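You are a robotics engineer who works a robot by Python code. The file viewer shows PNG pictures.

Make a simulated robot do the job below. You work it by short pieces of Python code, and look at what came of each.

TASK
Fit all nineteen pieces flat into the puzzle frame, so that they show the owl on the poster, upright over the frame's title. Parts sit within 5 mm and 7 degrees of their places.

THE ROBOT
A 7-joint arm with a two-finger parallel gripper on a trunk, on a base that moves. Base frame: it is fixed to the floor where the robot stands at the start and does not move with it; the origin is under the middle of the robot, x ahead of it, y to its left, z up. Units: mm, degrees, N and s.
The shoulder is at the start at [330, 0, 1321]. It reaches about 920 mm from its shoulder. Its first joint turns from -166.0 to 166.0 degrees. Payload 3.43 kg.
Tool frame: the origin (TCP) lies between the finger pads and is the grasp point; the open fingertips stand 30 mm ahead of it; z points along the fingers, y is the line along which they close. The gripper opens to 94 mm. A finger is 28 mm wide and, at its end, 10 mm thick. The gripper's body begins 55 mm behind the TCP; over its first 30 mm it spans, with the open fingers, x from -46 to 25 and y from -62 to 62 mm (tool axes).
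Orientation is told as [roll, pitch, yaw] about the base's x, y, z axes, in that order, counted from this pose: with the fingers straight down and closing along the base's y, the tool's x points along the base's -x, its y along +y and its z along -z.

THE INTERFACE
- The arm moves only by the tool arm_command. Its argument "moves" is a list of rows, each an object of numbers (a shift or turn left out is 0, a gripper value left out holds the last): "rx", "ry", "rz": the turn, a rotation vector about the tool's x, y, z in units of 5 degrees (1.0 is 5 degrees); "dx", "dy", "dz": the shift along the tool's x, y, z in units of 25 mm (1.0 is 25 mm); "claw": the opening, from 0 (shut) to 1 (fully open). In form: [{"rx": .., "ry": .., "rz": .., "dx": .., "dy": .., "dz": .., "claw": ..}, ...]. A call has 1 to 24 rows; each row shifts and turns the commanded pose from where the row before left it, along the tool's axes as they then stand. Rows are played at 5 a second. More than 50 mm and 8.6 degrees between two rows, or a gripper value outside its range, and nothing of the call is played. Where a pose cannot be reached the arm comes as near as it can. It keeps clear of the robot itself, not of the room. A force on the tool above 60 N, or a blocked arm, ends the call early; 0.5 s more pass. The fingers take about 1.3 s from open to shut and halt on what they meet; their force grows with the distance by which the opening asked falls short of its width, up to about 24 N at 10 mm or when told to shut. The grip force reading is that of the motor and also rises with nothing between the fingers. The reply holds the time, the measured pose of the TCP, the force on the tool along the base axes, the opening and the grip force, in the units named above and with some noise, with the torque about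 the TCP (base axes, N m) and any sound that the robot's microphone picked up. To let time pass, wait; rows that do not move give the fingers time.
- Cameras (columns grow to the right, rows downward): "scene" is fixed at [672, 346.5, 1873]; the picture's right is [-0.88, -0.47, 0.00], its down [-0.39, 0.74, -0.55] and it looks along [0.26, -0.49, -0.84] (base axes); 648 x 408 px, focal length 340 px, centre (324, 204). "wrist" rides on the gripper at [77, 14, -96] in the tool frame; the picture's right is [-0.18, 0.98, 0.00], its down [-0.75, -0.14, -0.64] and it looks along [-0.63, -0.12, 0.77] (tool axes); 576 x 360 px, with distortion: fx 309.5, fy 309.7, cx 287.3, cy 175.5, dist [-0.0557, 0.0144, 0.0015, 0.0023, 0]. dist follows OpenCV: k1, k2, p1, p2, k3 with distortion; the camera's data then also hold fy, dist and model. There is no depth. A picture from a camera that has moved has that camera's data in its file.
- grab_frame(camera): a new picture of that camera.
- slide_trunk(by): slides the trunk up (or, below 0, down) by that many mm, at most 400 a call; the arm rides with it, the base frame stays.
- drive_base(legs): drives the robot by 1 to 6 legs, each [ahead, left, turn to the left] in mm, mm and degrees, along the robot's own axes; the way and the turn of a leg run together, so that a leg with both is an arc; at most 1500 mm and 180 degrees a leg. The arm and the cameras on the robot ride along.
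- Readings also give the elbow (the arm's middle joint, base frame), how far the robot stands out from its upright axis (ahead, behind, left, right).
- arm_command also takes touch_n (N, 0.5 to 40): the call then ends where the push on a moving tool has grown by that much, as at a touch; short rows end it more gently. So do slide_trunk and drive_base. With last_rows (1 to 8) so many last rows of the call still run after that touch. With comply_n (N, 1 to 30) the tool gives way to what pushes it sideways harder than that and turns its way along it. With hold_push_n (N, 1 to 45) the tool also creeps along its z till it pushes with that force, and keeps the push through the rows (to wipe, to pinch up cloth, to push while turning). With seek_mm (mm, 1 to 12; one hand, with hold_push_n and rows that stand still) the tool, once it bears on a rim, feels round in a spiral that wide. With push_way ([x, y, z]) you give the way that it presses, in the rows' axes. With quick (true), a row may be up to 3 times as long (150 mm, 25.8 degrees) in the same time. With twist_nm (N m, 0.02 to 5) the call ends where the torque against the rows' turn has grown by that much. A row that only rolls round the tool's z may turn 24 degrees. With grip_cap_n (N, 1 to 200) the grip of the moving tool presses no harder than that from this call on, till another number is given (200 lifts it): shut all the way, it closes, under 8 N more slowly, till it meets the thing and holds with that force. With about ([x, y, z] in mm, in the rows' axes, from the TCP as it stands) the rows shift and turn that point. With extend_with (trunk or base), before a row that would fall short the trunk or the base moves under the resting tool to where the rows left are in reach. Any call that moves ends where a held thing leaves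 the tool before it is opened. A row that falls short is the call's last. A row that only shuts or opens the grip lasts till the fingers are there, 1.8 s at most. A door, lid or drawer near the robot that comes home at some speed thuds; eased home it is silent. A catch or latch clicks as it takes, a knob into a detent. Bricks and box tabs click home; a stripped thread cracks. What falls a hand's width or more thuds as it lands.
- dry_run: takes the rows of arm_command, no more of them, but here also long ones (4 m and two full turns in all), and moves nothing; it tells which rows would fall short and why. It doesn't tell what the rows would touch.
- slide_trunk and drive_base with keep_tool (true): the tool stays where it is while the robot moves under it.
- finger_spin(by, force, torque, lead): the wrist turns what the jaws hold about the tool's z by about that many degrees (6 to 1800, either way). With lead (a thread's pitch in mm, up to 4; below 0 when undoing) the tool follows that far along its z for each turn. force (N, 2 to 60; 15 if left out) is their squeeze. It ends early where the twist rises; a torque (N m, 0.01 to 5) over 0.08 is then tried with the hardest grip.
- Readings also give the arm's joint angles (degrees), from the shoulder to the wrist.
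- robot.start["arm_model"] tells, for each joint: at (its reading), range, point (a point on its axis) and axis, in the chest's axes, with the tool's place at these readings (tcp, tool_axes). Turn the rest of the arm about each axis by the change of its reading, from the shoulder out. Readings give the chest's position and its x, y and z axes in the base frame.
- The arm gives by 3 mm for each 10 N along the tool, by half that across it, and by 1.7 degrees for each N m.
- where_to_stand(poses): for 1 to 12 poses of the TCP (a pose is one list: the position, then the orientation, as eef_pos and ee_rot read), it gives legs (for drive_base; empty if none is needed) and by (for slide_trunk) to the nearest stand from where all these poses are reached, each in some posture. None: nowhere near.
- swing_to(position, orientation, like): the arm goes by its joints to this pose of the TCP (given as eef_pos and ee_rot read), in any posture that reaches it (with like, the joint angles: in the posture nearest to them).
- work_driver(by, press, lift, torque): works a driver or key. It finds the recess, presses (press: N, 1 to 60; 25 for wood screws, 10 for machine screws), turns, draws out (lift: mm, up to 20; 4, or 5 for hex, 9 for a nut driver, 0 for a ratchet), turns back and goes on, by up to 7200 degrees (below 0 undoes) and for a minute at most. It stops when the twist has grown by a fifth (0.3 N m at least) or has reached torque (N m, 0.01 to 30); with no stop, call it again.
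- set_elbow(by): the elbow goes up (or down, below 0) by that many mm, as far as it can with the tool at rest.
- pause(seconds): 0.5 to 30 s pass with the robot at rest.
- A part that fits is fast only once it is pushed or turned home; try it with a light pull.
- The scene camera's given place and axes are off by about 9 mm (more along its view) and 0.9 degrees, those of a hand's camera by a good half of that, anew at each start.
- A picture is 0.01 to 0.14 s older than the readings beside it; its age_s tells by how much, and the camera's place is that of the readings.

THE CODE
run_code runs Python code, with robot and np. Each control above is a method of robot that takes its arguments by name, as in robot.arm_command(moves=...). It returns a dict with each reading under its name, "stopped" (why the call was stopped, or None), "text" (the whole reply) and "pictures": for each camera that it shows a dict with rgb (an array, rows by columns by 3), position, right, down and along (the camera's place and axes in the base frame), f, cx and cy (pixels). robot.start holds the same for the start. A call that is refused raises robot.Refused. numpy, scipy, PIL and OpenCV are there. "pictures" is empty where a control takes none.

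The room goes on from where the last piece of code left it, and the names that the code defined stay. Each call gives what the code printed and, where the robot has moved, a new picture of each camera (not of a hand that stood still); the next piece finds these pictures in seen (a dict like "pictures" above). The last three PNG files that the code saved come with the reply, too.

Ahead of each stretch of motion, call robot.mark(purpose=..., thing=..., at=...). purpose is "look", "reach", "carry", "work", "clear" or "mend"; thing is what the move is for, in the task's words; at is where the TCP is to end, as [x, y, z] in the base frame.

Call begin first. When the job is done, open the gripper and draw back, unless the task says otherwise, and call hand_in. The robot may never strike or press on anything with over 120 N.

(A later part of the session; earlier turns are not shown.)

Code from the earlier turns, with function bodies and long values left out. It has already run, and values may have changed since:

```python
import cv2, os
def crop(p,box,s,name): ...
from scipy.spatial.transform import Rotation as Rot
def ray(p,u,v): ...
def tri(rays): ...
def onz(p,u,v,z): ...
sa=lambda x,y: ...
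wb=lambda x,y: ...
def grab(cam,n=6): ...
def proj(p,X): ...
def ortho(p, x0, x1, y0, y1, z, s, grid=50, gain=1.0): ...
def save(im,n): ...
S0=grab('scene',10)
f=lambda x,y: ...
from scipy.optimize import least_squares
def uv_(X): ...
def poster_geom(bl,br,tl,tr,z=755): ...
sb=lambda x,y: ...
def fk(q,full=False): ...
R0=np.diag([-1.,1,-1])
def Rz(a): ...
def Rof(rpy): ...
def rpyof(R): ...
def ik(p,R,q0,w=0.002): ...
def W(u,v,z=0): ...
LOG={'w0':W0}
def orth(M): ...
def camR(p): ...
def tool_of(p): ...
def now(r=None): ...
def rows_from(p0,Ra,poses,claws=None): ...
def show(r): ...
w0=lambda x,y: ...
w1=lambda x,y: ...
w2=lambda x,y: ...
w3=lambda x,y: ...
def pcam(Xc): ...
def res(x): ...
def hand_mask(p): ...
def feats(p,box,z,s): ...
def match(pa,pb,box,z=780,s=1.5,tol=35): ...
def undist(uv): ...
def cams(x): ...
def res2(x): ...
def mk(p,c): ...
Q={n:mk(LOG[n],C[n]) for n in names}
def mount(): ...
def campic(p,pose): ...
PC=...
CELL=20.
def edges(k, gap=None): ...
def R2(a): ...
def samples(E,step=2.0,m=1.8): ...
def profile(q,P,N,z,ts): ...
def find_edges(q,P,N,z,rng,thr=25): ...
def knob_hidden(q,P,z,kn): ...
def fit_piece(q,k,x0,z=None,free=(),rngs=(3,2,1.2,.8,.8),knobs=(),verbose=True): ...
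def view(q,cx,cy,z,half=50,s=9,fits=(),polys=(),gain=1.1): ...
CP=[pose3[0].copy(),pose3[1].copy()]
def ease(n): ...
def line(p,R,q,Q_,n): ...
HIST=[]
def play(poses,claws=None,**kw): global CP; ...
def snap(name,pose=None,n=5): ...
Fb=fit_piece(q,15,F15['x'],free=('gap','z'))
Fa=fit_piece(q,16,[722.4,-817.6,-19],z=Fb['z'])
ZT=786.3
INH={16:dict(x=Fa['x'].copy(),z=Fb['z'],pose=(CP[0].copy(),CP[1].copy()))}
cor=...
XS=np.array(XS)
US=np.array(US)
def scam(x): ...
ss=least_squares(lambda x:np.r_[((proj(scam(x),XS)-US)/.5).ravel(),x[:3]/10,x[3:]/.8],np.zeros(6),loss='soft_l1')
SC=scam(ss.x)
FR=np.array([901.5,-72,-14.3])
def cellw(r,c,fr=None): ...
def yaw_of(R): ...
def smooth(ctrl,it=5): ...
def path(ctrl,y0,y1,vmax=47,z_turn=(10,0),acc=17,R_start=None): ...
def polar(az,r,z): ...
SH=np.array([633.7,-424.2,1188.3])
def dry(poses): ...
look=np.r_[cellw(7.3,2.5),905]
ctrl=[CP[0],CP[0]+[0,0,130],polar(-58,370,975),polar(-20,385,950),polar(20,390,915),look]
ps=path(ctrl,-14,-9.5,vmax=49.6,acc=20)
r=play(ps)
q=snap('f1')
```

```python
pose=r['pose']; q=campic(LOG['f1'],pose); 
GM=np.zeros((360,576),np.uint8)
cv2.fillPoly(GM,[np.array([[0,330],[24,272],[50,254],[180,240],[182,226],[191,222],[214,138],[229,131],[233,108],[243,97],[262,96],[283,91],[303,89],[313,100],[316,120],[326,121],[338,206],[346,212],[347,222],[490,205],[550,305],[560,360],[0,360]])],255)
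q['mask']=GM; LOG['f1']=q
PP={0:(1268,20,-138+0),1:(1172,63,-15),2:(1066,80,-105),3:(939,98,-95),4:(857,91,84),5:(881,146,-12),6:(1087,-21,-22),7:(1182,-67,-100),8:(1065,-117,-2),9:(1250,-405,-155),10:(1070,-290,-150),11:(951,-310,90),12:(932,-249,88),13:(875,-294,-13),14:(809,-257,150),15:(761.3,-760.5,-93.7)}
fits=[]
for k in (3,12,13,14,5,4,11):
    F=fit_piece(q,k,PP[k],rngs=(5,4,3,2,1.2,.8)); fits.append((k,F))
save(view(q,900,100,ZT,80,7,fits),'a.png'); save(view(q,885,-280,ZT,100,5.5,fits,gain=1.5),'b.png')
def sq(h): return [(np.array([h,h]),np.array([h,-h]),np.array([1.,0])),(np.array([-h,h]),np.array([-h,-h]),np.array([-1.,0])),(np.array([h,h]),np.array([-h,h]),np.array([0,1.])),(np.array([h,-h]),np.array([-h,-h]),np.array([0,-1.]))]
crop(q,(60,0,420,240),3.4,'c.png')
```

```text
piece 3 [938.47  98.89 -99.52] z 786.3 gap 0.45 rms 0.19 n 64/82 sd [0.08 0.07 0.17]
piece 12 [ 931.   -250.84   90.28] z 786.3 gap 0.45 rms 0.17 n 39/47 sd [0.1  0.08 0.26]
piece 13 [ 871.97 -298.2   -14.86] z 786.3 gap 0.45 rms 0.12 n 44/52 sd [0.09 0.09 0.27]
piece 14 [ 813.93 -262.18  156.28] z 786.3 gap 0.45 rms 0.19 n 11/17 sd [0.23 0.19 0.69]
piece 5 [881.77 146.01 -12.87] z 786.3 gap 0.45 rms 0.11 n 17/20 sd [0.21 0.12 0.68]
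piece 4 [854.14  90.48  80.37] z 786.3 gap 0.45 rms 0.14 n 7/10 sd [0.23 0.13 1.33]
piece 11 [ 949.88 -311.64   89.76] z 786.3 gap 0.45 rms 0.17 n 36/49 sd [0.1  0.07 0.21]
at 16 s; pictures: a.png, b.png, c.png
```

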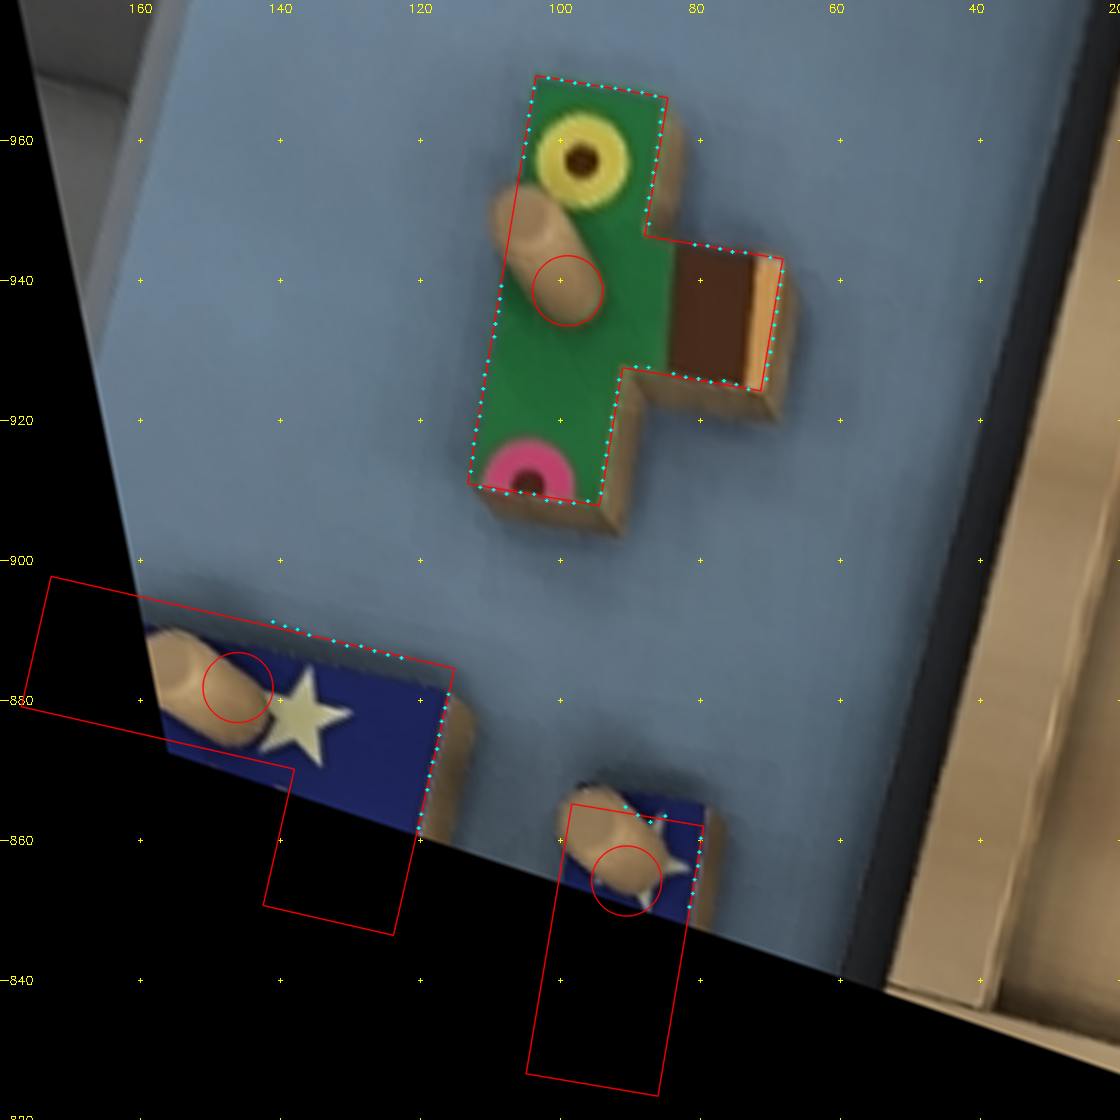

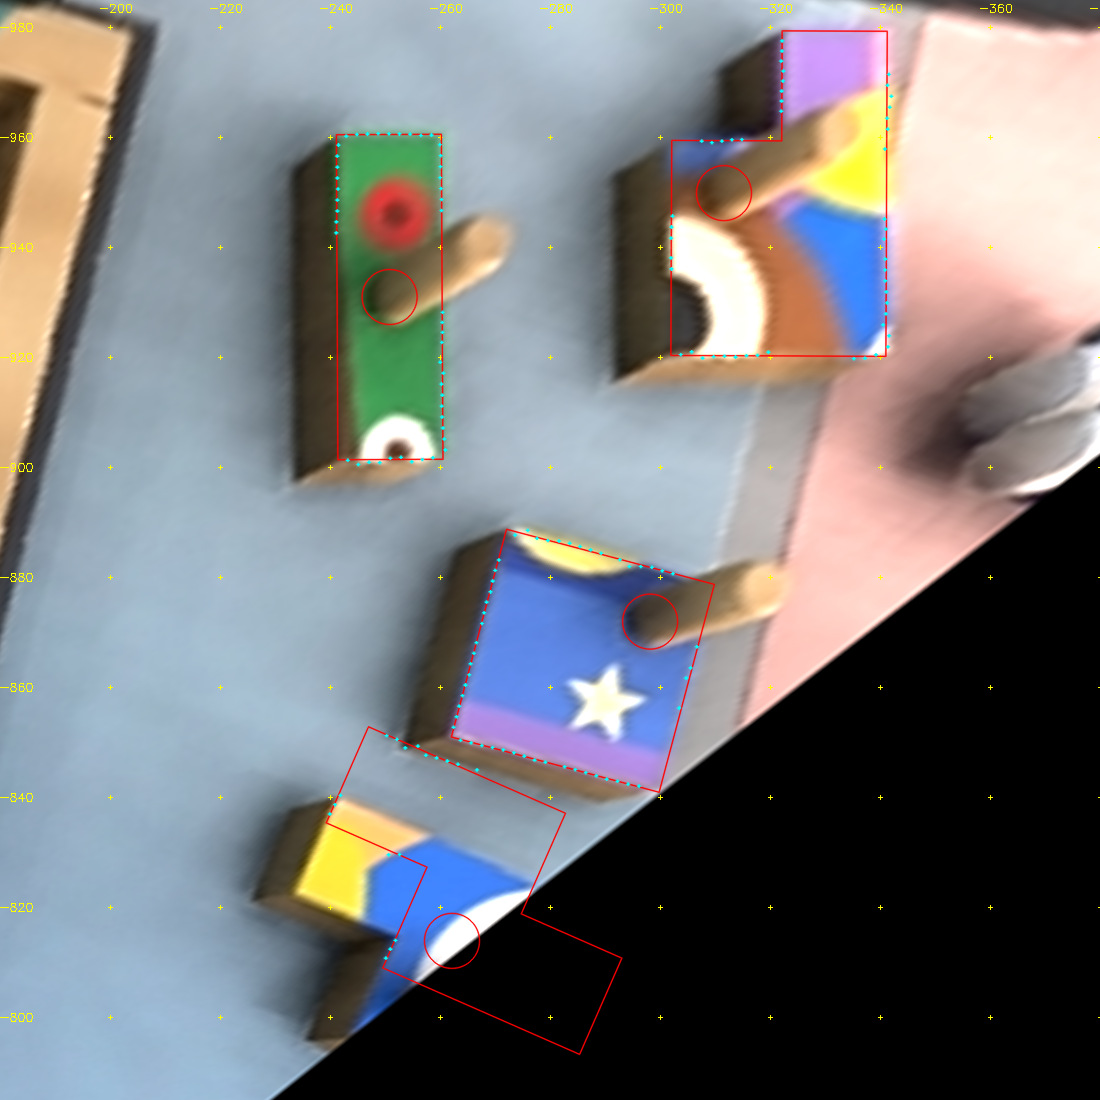

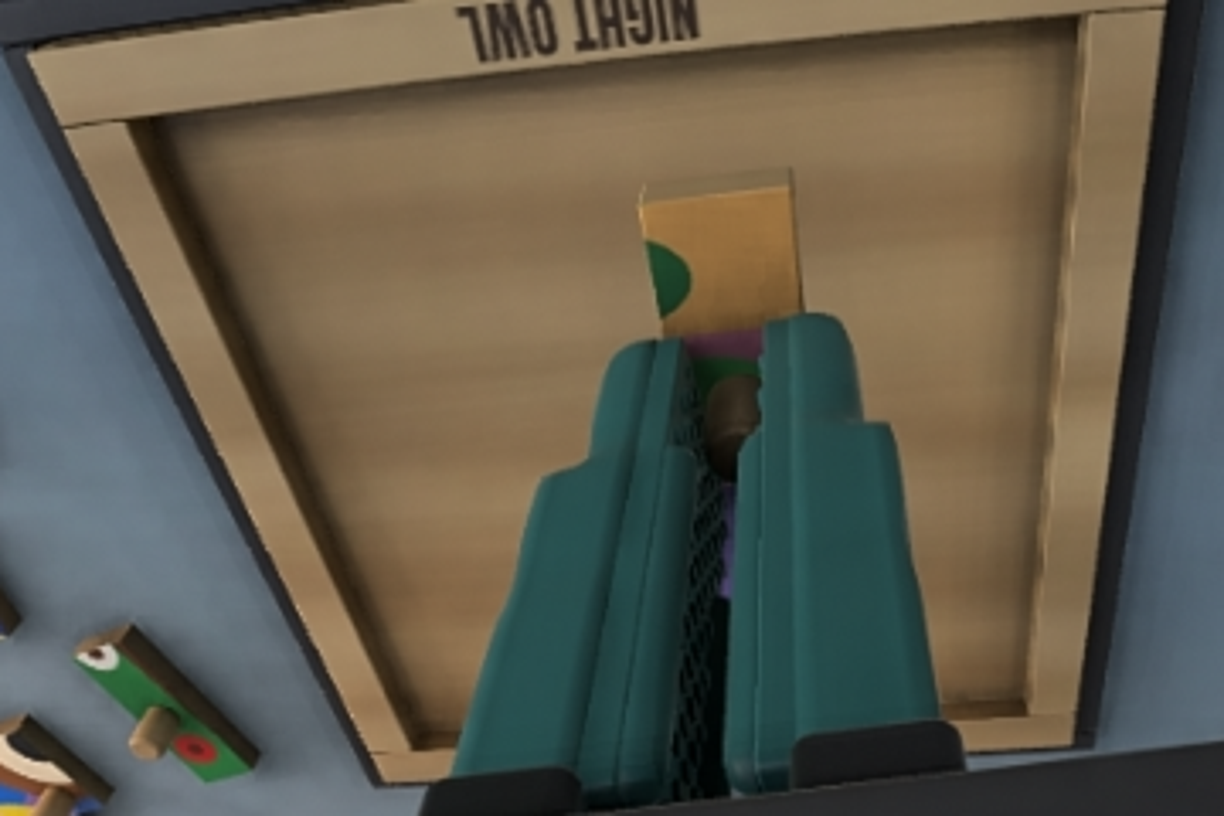

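```python
PP[14]=(802,-255,156); PP[5]=(879,146,-12.5); PP[4]=(857,90.5,83)
for k,F in fits:
    if k in (3,12,13,11): PP[k]=tuple(F['x'])
HI=90.6;HO=104.6;ZR=790.
def frame_pts(q,fr,hi,ho,z,rng,occ=None):
    out=[]
    for kind,h,sg in(('i',hi,-1),('o',ho,1)):
        p,n=samples(sq(h),3,3); n=n*sg; P=fr[:2]+p@R2(fr[2]).T; N=n@R2(fr[2]).T
        off,ok,st=find_edges(q,P,N,z,rng,thr=14); c=np.array(q['position'])
        wall=np.sum((c[:2]-P)*N,1)/(c[2]-z)*8; px=(c[2]-z)/310
        w=np.where((wall>0.0)&(wall<2.5*px),.1,1.)*np.clip(st/60,.3,1)
        if occ is not None: ok&=~occ(P,z)
        for i in np.where(ok)[0]: out.append((kind,p[i],n[i],P[i]+N[i]*off[i],w[i],off[i],wall[i]))
    return out
def fit_frame(q,fr,hi,ho,z,rngs=(3,2,1.2,1),free=True,occ=None):
    fr=np.array(fr,float)
    for rng in rngs:
        O=frame_pts(q,fr,hi,ho,z,rng,occ); P=np.array([o[3] for o in O]); N=np.array([o[2] for o in O])@R2(fr[2]).T; w=np.array([o[4] for o in O]); off=np.array([o[5] for o in O]); ki=np.array([o[0]=='i' for o in O]); d=P-fr[:2]
        A=np.array([N[:,0],N[:,1],np.radians(1)*(d[:,0]*N[:,1]-d[:,1]*N[:,0]),-1.*ki*free,1.*~ki*free]).T; dx=np.zeros(5)
        for it in range(8):
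            e=off-A@dx; ww=w/(1+(e/(rng*.25))**2); dx=np.linalg.solve(A.T@(A*ww[:,None])+np.eye(5)*.02,A.T@(ww*off))
        fr+=dx[:3];hi+=dx[3];ho+=dx[4]
    e=off-A@dx
    print('frame',fr.round(2),'hi %.2f ho %.2f z %.1f'%(hi,ho,z))
    for kind in 'io':
        print('  ',kind,[(n,int(m.sum()),round(float(np.median(e[m])),2)) for n in((1,0),(-1,0),(0,1),(0,-1)) for m in [np.array([o[0]==kind and tuple(o[2]*(1 if kind=='o' else -1))==n for o in O])] if m.sum()>2])
    return fr,hi,ho,P
def fpoly(fr,h): return [(fr[:2]+R2(fr[2])@a,fr[:2]+R2(fr[2])@b) for a,b,n in sq(h)]
fr,hi,ho,P=fit_frame(q,[901.5,-73,-14.3],HI,HO,ZR)
im=view(q,fr[0],fr[1],ZR,135,4.4,polys=[(fpoly(fr,hi),(255,0,0)),(fpoly(fr,ho),(255,0,0)),([(a,a) for a in P],(0,255,255))]); save(im,'a.png')
def held_pred(k,pose):
    I=INH[k]; p0,Ra=I['pose']; X=pose[0]+pose[1]@Ra.T@(np.r_[I['x'][:2],I['z']]-p0); return np.r_[X[:2],I['x'][2]+yaw_of(pose[1])-yaw_of(Ra)],X[2]
x,z=held_pred(16,pose); print(x,z); F=fit_piece(q,16,x,z=z,rngs=(1.5,1,.8))
```

```text
frame [900.41 -72.29 -14.55] hi 91.62 ho 105.05 z 790.0
   i [((1, 0), 7, 0.26), ((-1, 0), 59, 0.01), ((0, 1), 61, 0.08), ((0, -1), 61, -0.05)]
   o [((1, 0), 3, -0.06), ((-1, 0), 18, -0.03), ((0, 1), 66, 0.04), ((0, -1), 70, -0.05)]
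[846.91445925 -28.95861553 -13.94094072] 870.200327679024
piece 16 [847.1  -28.25 -12.83] z 870.2 gap 0.45 rms 0.05 n 24/24 sd [0.12 0.28 0.76]
at 16 s; pictures: a.png
```

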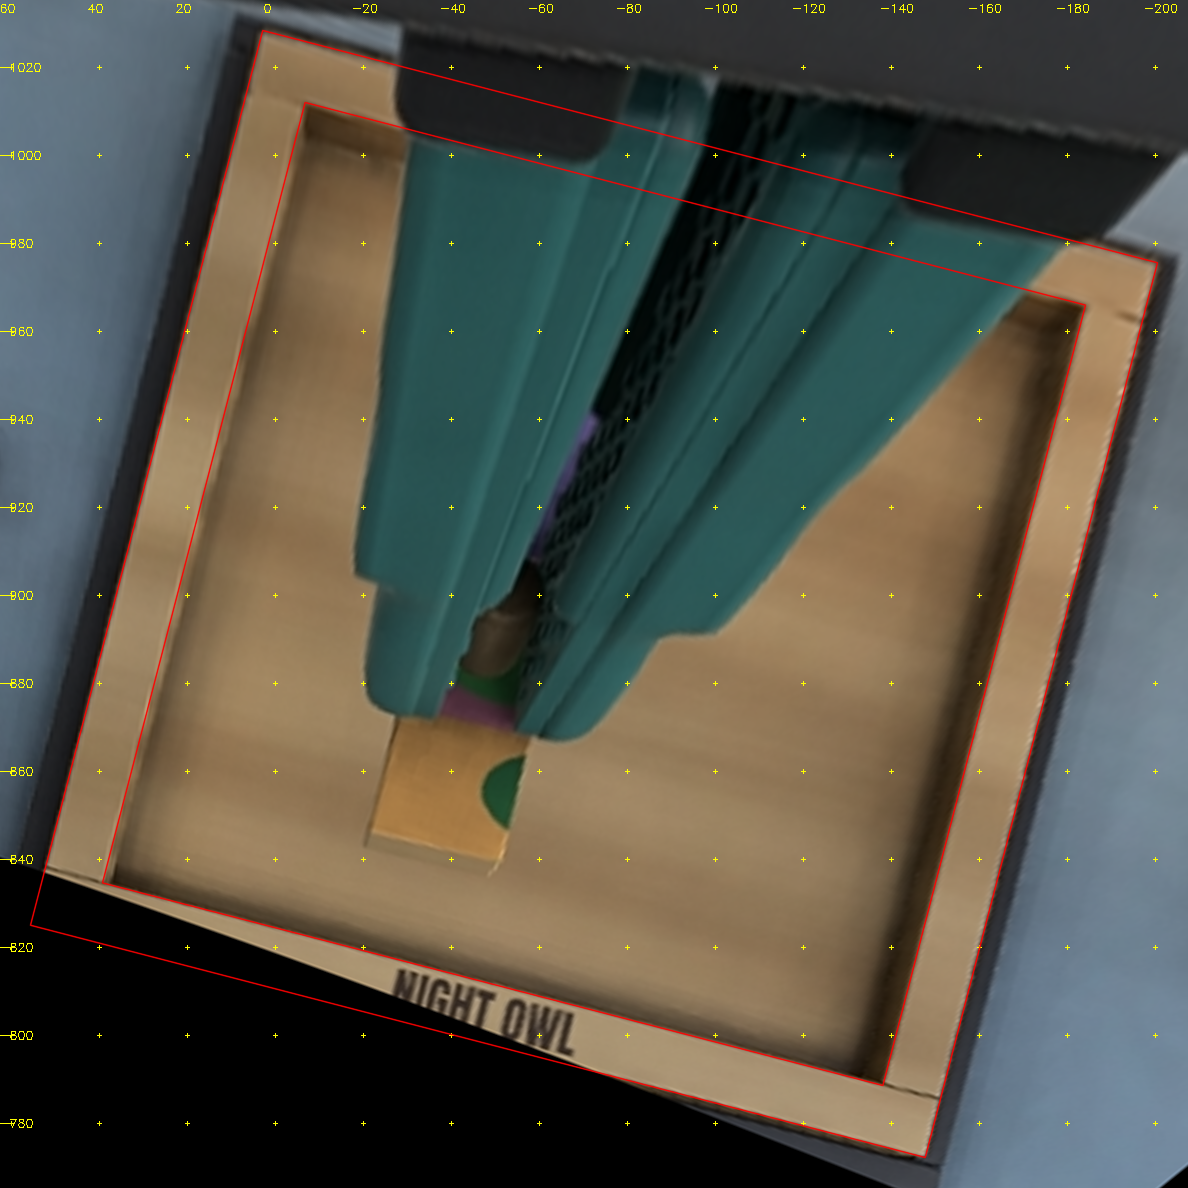

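```python
CP[0]=pose[0].copy()
def play(poses,claws=None,**kw):
    global CP
    for i in range(0,len(poses),24):
        ch=poses[i:i+24]; rows=rows_from(CP[0],CP[1],ch,None if claws is None else claws[i:i+24])
        r=robot.arm_command(moves=rows,**kw); CP=[np.array(ch[-1][0],float),ch[-1][1]]
        pc,Rc=now(r); pm=(pc+np.array(r['eef_pos']))/2; Rm=orth(Rc+Rof(r['ee_rot']))
        r['pose']=(pm,Rm); dR=np.degrees(Rot.from_matrix(Rm@CP[1].T).as_rotvec())
        print('t',r['time'],'at',pm.round(1),rpyof(Rm).round(2),'meas-cmd',(pm-CP[0]).round(1),dR.round(2),'F',r['contact_force'],'w',r['gripper_width'],r['gripper_force'],'q',np.round(r['joint angles']).astype(int).tolist(),'el',np.round(r['elbow']).tolist())
        known=('time','eef_pos','ee_rot','contact_force','torque','gripper_width','gripper_force','joint angles','elbow','trunk travel','robot x','stands out','chest')
        for l in r['text'].split('\n'):
            if not l.startswith(known): print('   >>',l)
        HIST.append((CP[0].copy(),CP[1].copy(),{k:v for k,v in r.items() if k!='pictures'},pc,Rc))
        if r['stopped']: print('STOPPED',r['stopped']); break
    r['cmd']=CP[0].copy(); CP[0]=pm.copy(); LAST['r']=r
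    return r
LAST={}
def snap(name,held=False,n=5):
    p=grab('wrist',n); q=campic(p,LAST['r']['pose']); q['mask']=GM if held else hand_mask(p); LOG[name]=q; return q
FR=np.array([899.1,-71.9,-14.55])
tgt=np.r_[cellw(5,0.03)+[.5,.3],840]
r=play(path([CP[0],(CP[0]+tgt)/2+[8,6,0],tgt],-9.5,-9.7,z_turn=(0,0)))
q=snap('h16',True)
for z in (790,792,794): fr,hi,ho,P=fit_frame(q,FR+[(792-z)*.5,0,0],91,104.6,z)
for z in (790,792,794): fit_frame(LOG['f1'],np.array([900.41,-72.29,-14.55])+[(790-z)*.63,0,0],91,104.6,z)
F=fit_piece(q,3,PP[3],free=('z',));F=fit_piece(q,3,PP[3])
x,z=held_pred(16,r['pose']); print(x,z); F=fit_piece(q,16,x,z=z,rngs=(1.5,1,.8))
crop(q,(120,0,460,240),3.6,'c.png')
```

```text
t 17.8 at [899.7   9.2 839.3] [-0.3  -0.15 -9.93] meas-cmd [-0.5 -1.1 -0.7] [-0.32 -0.09 -0.23] F [-0.3, 0.4, -0.3] w 9.1 24.0 q [-24, 70, -97, 107, 69, -90, 128] el [970.0, -329.0, 1060.0]
   >> joints allow a turn about the tool's z of: [60.0, -300.0]
frame [899.92 -72.58 -14.55] hi 92.42 ho 105.77 z 790.0
   i [((0, 1), 13, 0.52), ((0, -1), 32, -0.02)]
   o [((0, 1), 25, 0.01), ((0, -1), 27, -0.0)]
frame [899.3  -71.11 -14.55] hi 91.14 ho 104.31 z 792.0
   i [((0, 1), 13, 0.53), ((0, -1), 32, -0.01)]
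   o [((0, 1), 24, 0.01), ((0, -1), 27, -0.01)]
frame [898.51 -70.32 -14.57] hi 89.18 ho 103.54 z 794.0
   i [((0, 1), 13, -0.83), ((0, -1), 31, 0.0)]
   o [((0, 1), 24, -0.0), ((0, -1), 25, -0.01)]
frame [900.41 -72.29 -14.55] hi 91.62 ho 105.05 z 790.0
   i [((1, 0), 7, 0.24), ((-1, 0), 59, 0.01), ((0, 1), 61, 0.09), ((0, -1), 61, -0.05)]
   o [((1, 0), 3, -0.21), ((-1, 0), 18, -0.04), ((0, 1), 66, 0.04), ((0, -1), 70, -0.06)]
frame [899.25 -71.58 -14.55] hi 90.74 ho 104.04 z 792.0
   i [((1, 0), 7, 0.25), ((-1, 0), 58, 0.01), ((0, 1), 60, 0.1), ((0, -1), 60, -0.06)]
   o [((1, 0), 4, -0.04), ((-1, 0), 17, -0.04), ((0, 1), 65, 0.03), ((0, -1), 69, -0.07)]
frame [898.   -73.12 -14.53] hi 90.34 ho 105.28 z 794.0
   i [((1, 0), 7, 1.03), ((-1, 0), 58, 0.01), ((0, 1), 60, -0.04)]
   o [((1, 0), 3, -0.11), ((-1, 0), 14, 0.37), ((0, 1), 65, -0.0), ((0, -1), 70, 0.01)]
piece 3 [938.19  99.07 -99.46] z 787.2 gap 0.45 rms 0.16 n 74/83 sd [0.23 0.12 0.16 0.31]
piece 3 [938.95  99.5  -99.49] z 786.3 gap 0.45 rms 0.16 n 69/82 sd [0.07 0.06 0.15]
[899.19669095   8.68582527 -14.38004867] 806.1609213132459
piece 16 [899.44   9.53 -13.02] z 806.2 gap 0.45 rms 0.07 n 23/24 sd [0.11 0.27 0.72]
at 18 s; pictures: scene, wrist, c.png
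```

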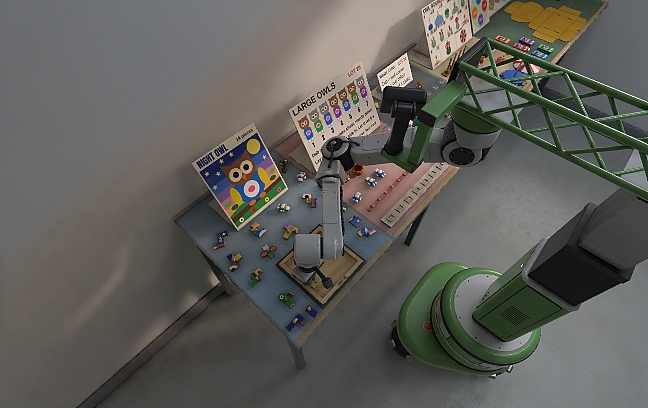

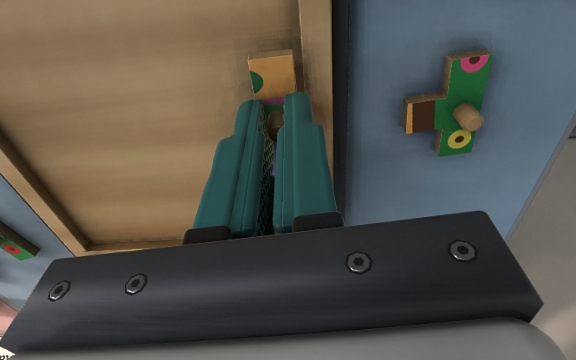

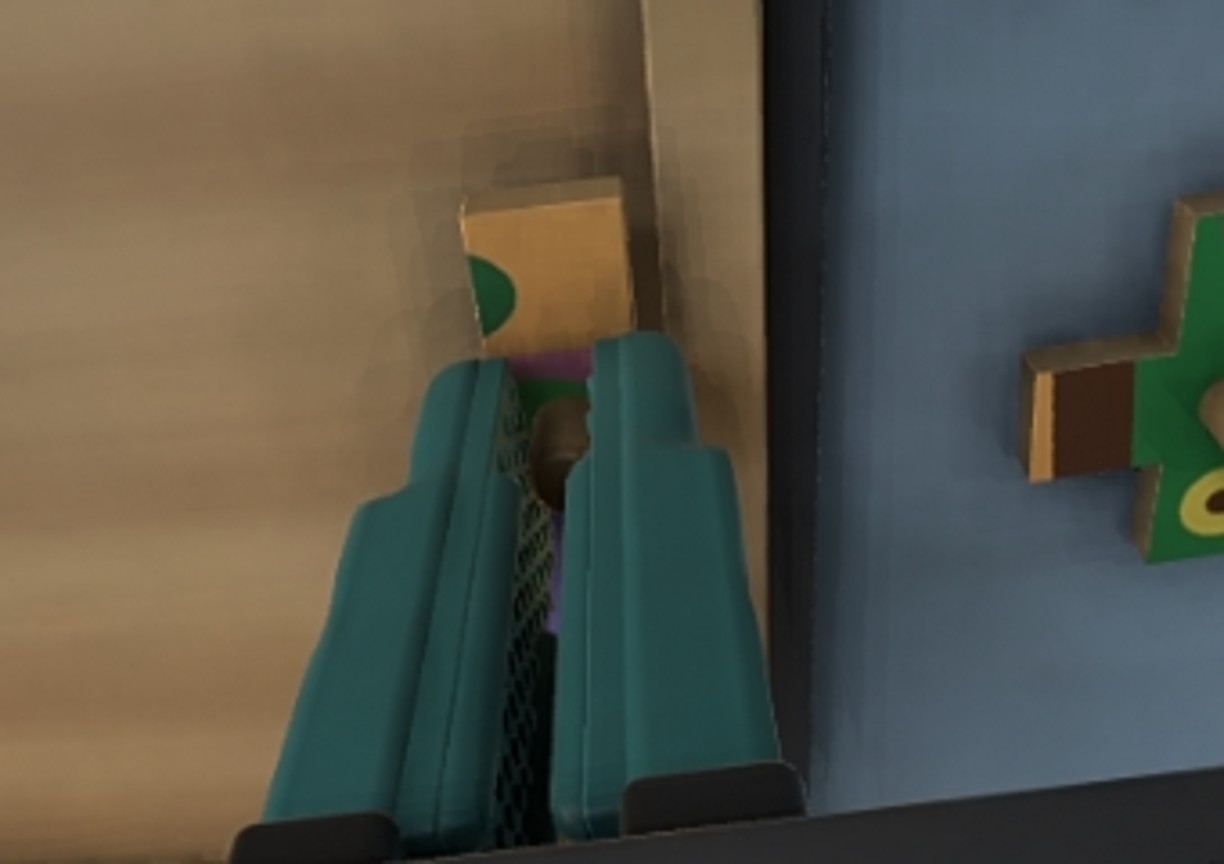

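```python
HI=90.5;HO=103.9;ZR=792.5
def toolview(q,dz,s=14,x0=-5,x1=42,y0=-22,y1=22):
    t,Rm=mount(); qq=mk(q,(R0@t,R0@Rm)); return ortho(qq,-x1,-x0,y0,y1,-dz,s,10)
ims=[toolview(LOG['p16a'],54.2),toolview(LOG['p16b'],33.2),toolview(LOG['f1'],33.2),toolview(LOG['h16'],33.2)]
save(np.vstack([np.hstack(ims[:2]),np.hstack(ims[2:])]),'a.png')
def toolcam(q):
    t,Rm=mount(); return mk(q,(R0@t,R0@Rm))
for n in('p16b','f1','h16'):
    qq=toolcam(LOG[n]); qq['mask']=GM; F=fit_piece(qq,16,[-.5,-.4,-4.5],z=-33.2,rngs=(1.5,1,.8))
    P=F['pts']; m=P[:,0]<-27.5; print('  end edge',np.degrees(np.arctan(np.polyfit(P[m,1],P[m,0],1)[0])).round(2),[np.degrees(np.arctan(np.polyfit(P[mm,0],P[mm,1],1)[0])).round(2) for mm in(~m&(P[:,1]>0),~m&(P[:,1]<0))])
```

```text
piece 16 [-0.44 -0.26 -4.11] z -33.2 gap 0.45 rms 0.07 n 25/25 sd [0.09 0.25 0.67]
  end edge 1.0 [np.float64(-4.37), np.float64(-4.16)]
piece 16 [-0.4   0.33 -3.43] z -33.2 gap 0.45 rms 0.06 n 24/24 sd [0.1  0.29 0.77]
  end edge 3.47 [np.float64(-4.68), np.float64(-3.04)]
piece 16 [-0.33  0.46 -3.15] z -33.2 gap 0.45 rms 0.07 n 23/24 sd [0.09 0.28 0.72]
  end edge 3.29 [np.float64(-1.34), np.float64(-2.56)]
at 18 s; pictures: a.png
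```

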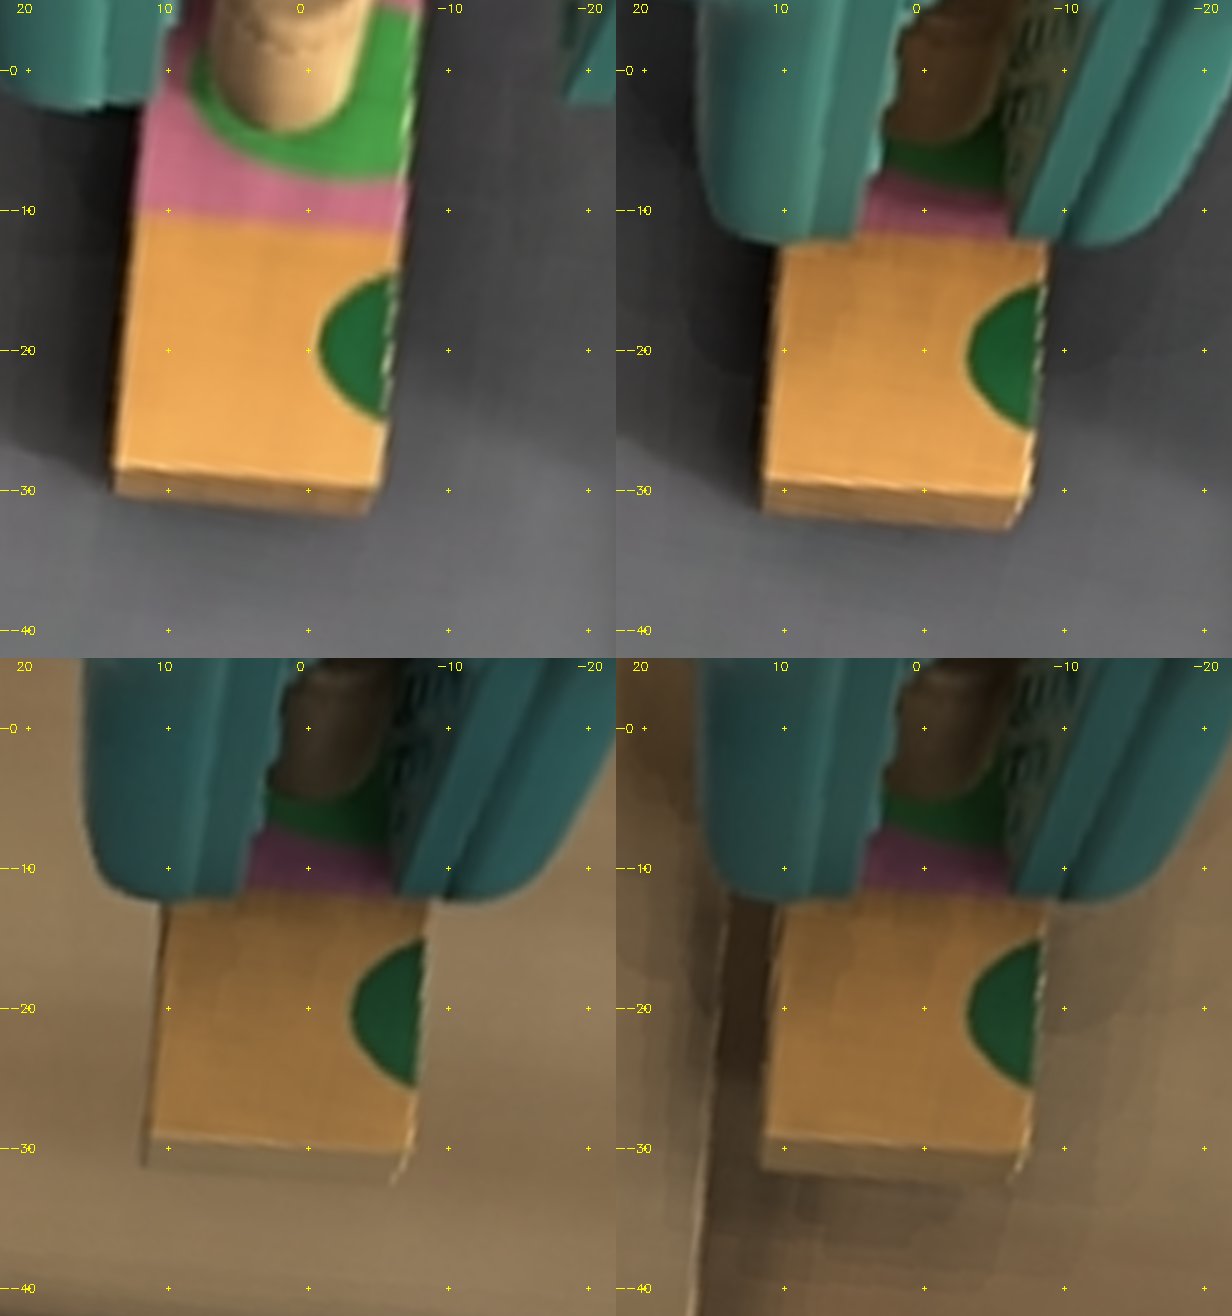

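```python
FR=np.array([899.3,-70.85,-14.55])
def descend(goal,inh,zfloor_tcp,over=1.5,touch=2.5):
    # goal: wanted piece pose (x,y,yaw) in this picture's coordinates; inh: (x,y,yaw) of the piece in the hand
    pm,Rm=LAST['r']['pose']; ty=goal[2]-inh[2]; txy=goal[:2]-R2(ty)@np.array(inh[:2])
    Q_=Rz(ty-yaw_of(Rm))@CP[1]; z=CP[0][2]; print('correction',(txy-CP[0][:2]).round(2),round(ty-yaw_of(Rm),2),'down',round(z-zfloor_tcp,1))
    zs=[max(z-1.5,zfloor_tcp+10.5)]
    while zs[-1]>zfloor_tcp+2.2: zs.append(max(zs[-1]-3,zfloor_tcp+2))
    while zs[-1]>zfloor_tcp-over+.01: zs.append(max(zs[-1]-1,zfloor_tcp-over))
    return play([(np.r_[txy,a],Q_) for a in zs],touch_n=touch)
goal=np.r_[cellw(5,0.01),FR[2]]
r=descend(goal,(-.4,-.3,-4.3),784.5+41.2,over=2.5)
q=snap('d16',True); crop(q,(120,0,460,240),3.6,'c.png')
```

```text
correction [0.77 2.48] -0.32 down 13.6
t 20.3 at [899.9  12.8 824.9] [-0.31 -0.15 -9.92] meas-cmd [-0.5  1.2  1.7] [-0.33 -0.1   0.1 ] F [-1.2, -0.6, 1.2] w 9.1 24.5 q [-24, 69, -98, 105, 68, -89, 128] el [965.0, -323.0, 1054.0]
   >> joints allow a turn about the tool's z of: [60.0, -300.0]
   >> stopped in row 10: the force on the tool changed by as much as was asked; the commanded pose now lies on the row's line, as far along as the tool got
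STOPPED stopped in row 10: the force on the tool changed by as much as was asked; the commanded pose now lies on the row's line, as far along as the tool got
at 20 s; pictures: scene, wrist, c.png
```

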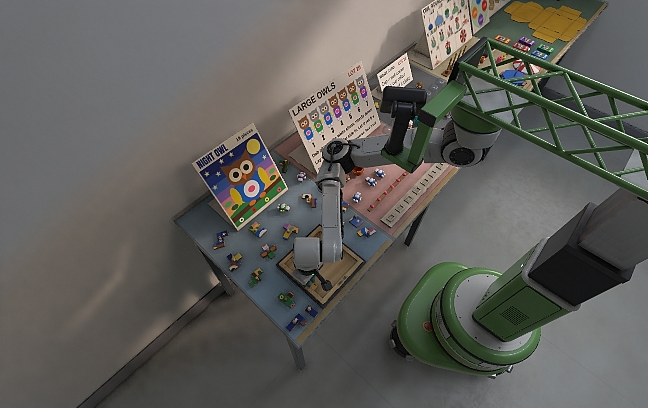

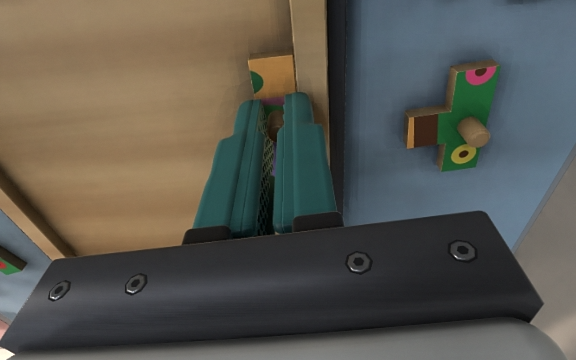

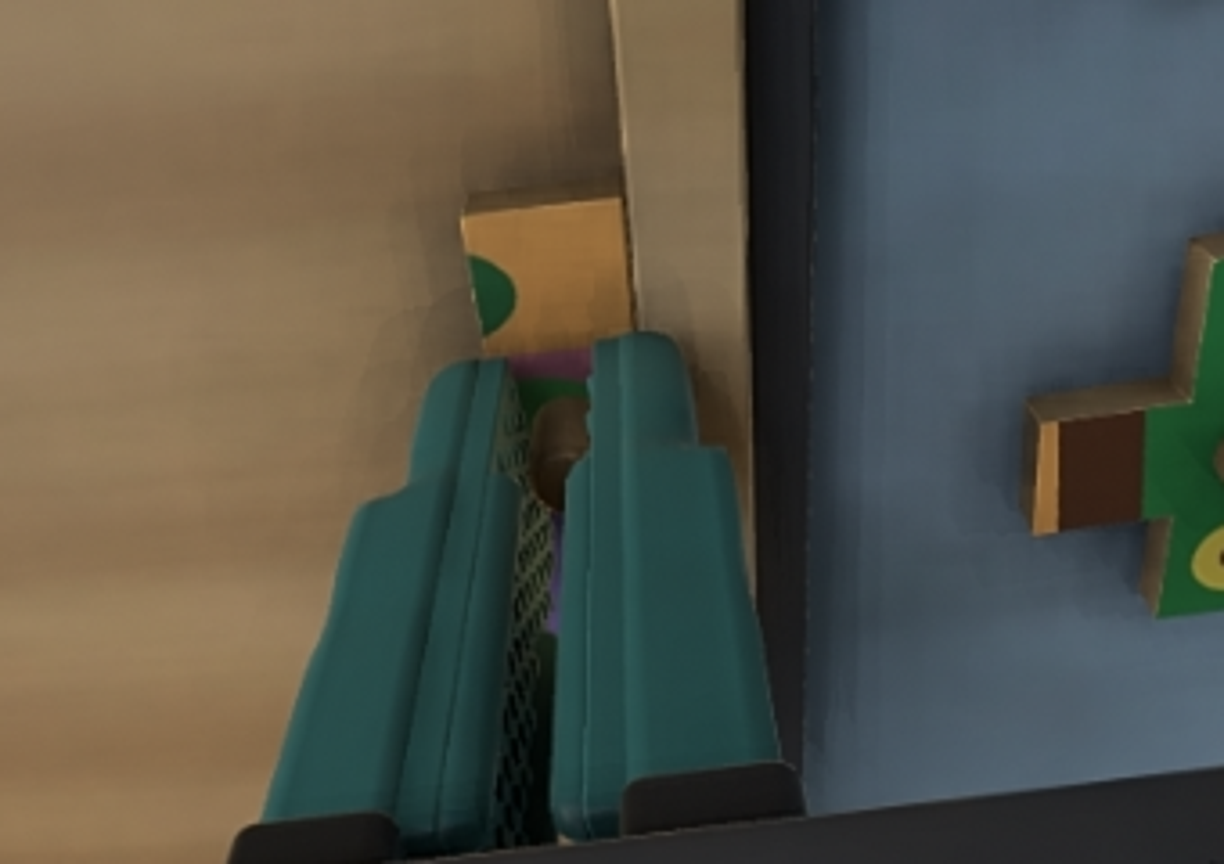

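```python
PLACED={}
def release(dz=70,claw=.2,shift=(0,0),dyaw=0):
    p=CP[0].copy(); Q_=CP[1]; e=p+[shift[0],shift[1],dz]
    robot.mark(purpose='clear',thing='puzzle piece just placed',at=list(e))
    ps=[(p,Q_),(p+[0,0,5],Q_),(p+[0,0,18],Q_),(p+[shift[0]*.4,shift[1]*.4,18+(dz-18)*.6],Rz(dyaw/2)@Q_),(e,Rz(dyaw)@Q_)]
    return play(ps,[claw]*len(ps))
r=release()
q=snap('v16')
fr,hi,ho,P=fit_frame(q,FR,HI,HO,ZR)
F3=fit_piece(q,3,PP[3],free=('z',));F3=fit_piece(q,3,PP[3])
F=fit_piece(q,16,np.r_[cellw(5,0),FR[2]],z=ZR-.3,free=('z',))
F=fit_piece(q,16,np.r_[cellw(5,0),FR[2]],z=ZR-.3)
def rel(k,x,fr): 
    d=R2(-fr[2])@(x[:2]-cellw(*PC[k][1],fr)); return np.r_[d,(x[2]-fr[2]+180)%360-180]
print(rel(16,F['x'],fr))
save(view(q,915,5,ZR,75,7,[(16,F)],polys=[(fpoly(fr,hi),(255,0,255)),(fpoly(fr,ho),(255,0,255))],gain=1.3),'a.png')
```

```text
t 22.7 at [899.6  13.6 895.4] [-0.28 -0.08 -9.97] meas-cmd [-0.3  0.8  0.4] [-0.29 -0.03  0.05] F [0.1, -0.2, -0.1] w 19.2 0.1 q [-24, 74, -91, 109, 74, -94, 130] el [974.0, -321.0, 1087.0]
   >> joints allow a turn about the tool's z of: [50.0, -300.0]
frame [897.69 -71.32 -14.53] hi 90.27 ho 103.47 z 792.5
   i [((1, 0), 31, 0.11), ((0, 1), 19, 0.08), ((0, -1), 50, -0.06)]
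   o [((1, 0), 30, 0.15), ((0, 1), 18, 0.18), ((0, -1), 48, -0.06)]
piece 3 [935.91  97.5  -99.49] z 789.5 gap 0.45 rms 0.18 n 51/71 sd [0.3  0.15 0.19 0.65]
piece 3 [937.32  98.3  -99.37] z 786.3 gap 0.45 rms 0.19 n 52/70 sd [0.09 0.07 0.17]
piece 16 [899.76  10.35 -14.58] z 791.4 gap 0.45 rms 0.10 n 71/75 sd [0.14 0.1  0.13 0.46]
piece 16 [899.58  10.49 -14.55] z 792.2 gap 0.45 rms 0.11 n 70/75 sd [0.08 0.06 0.14]
[ 1.30087884 -0.34067498 -0.01818376]
at 23 s; pictures: scene, wrist, a.png
```

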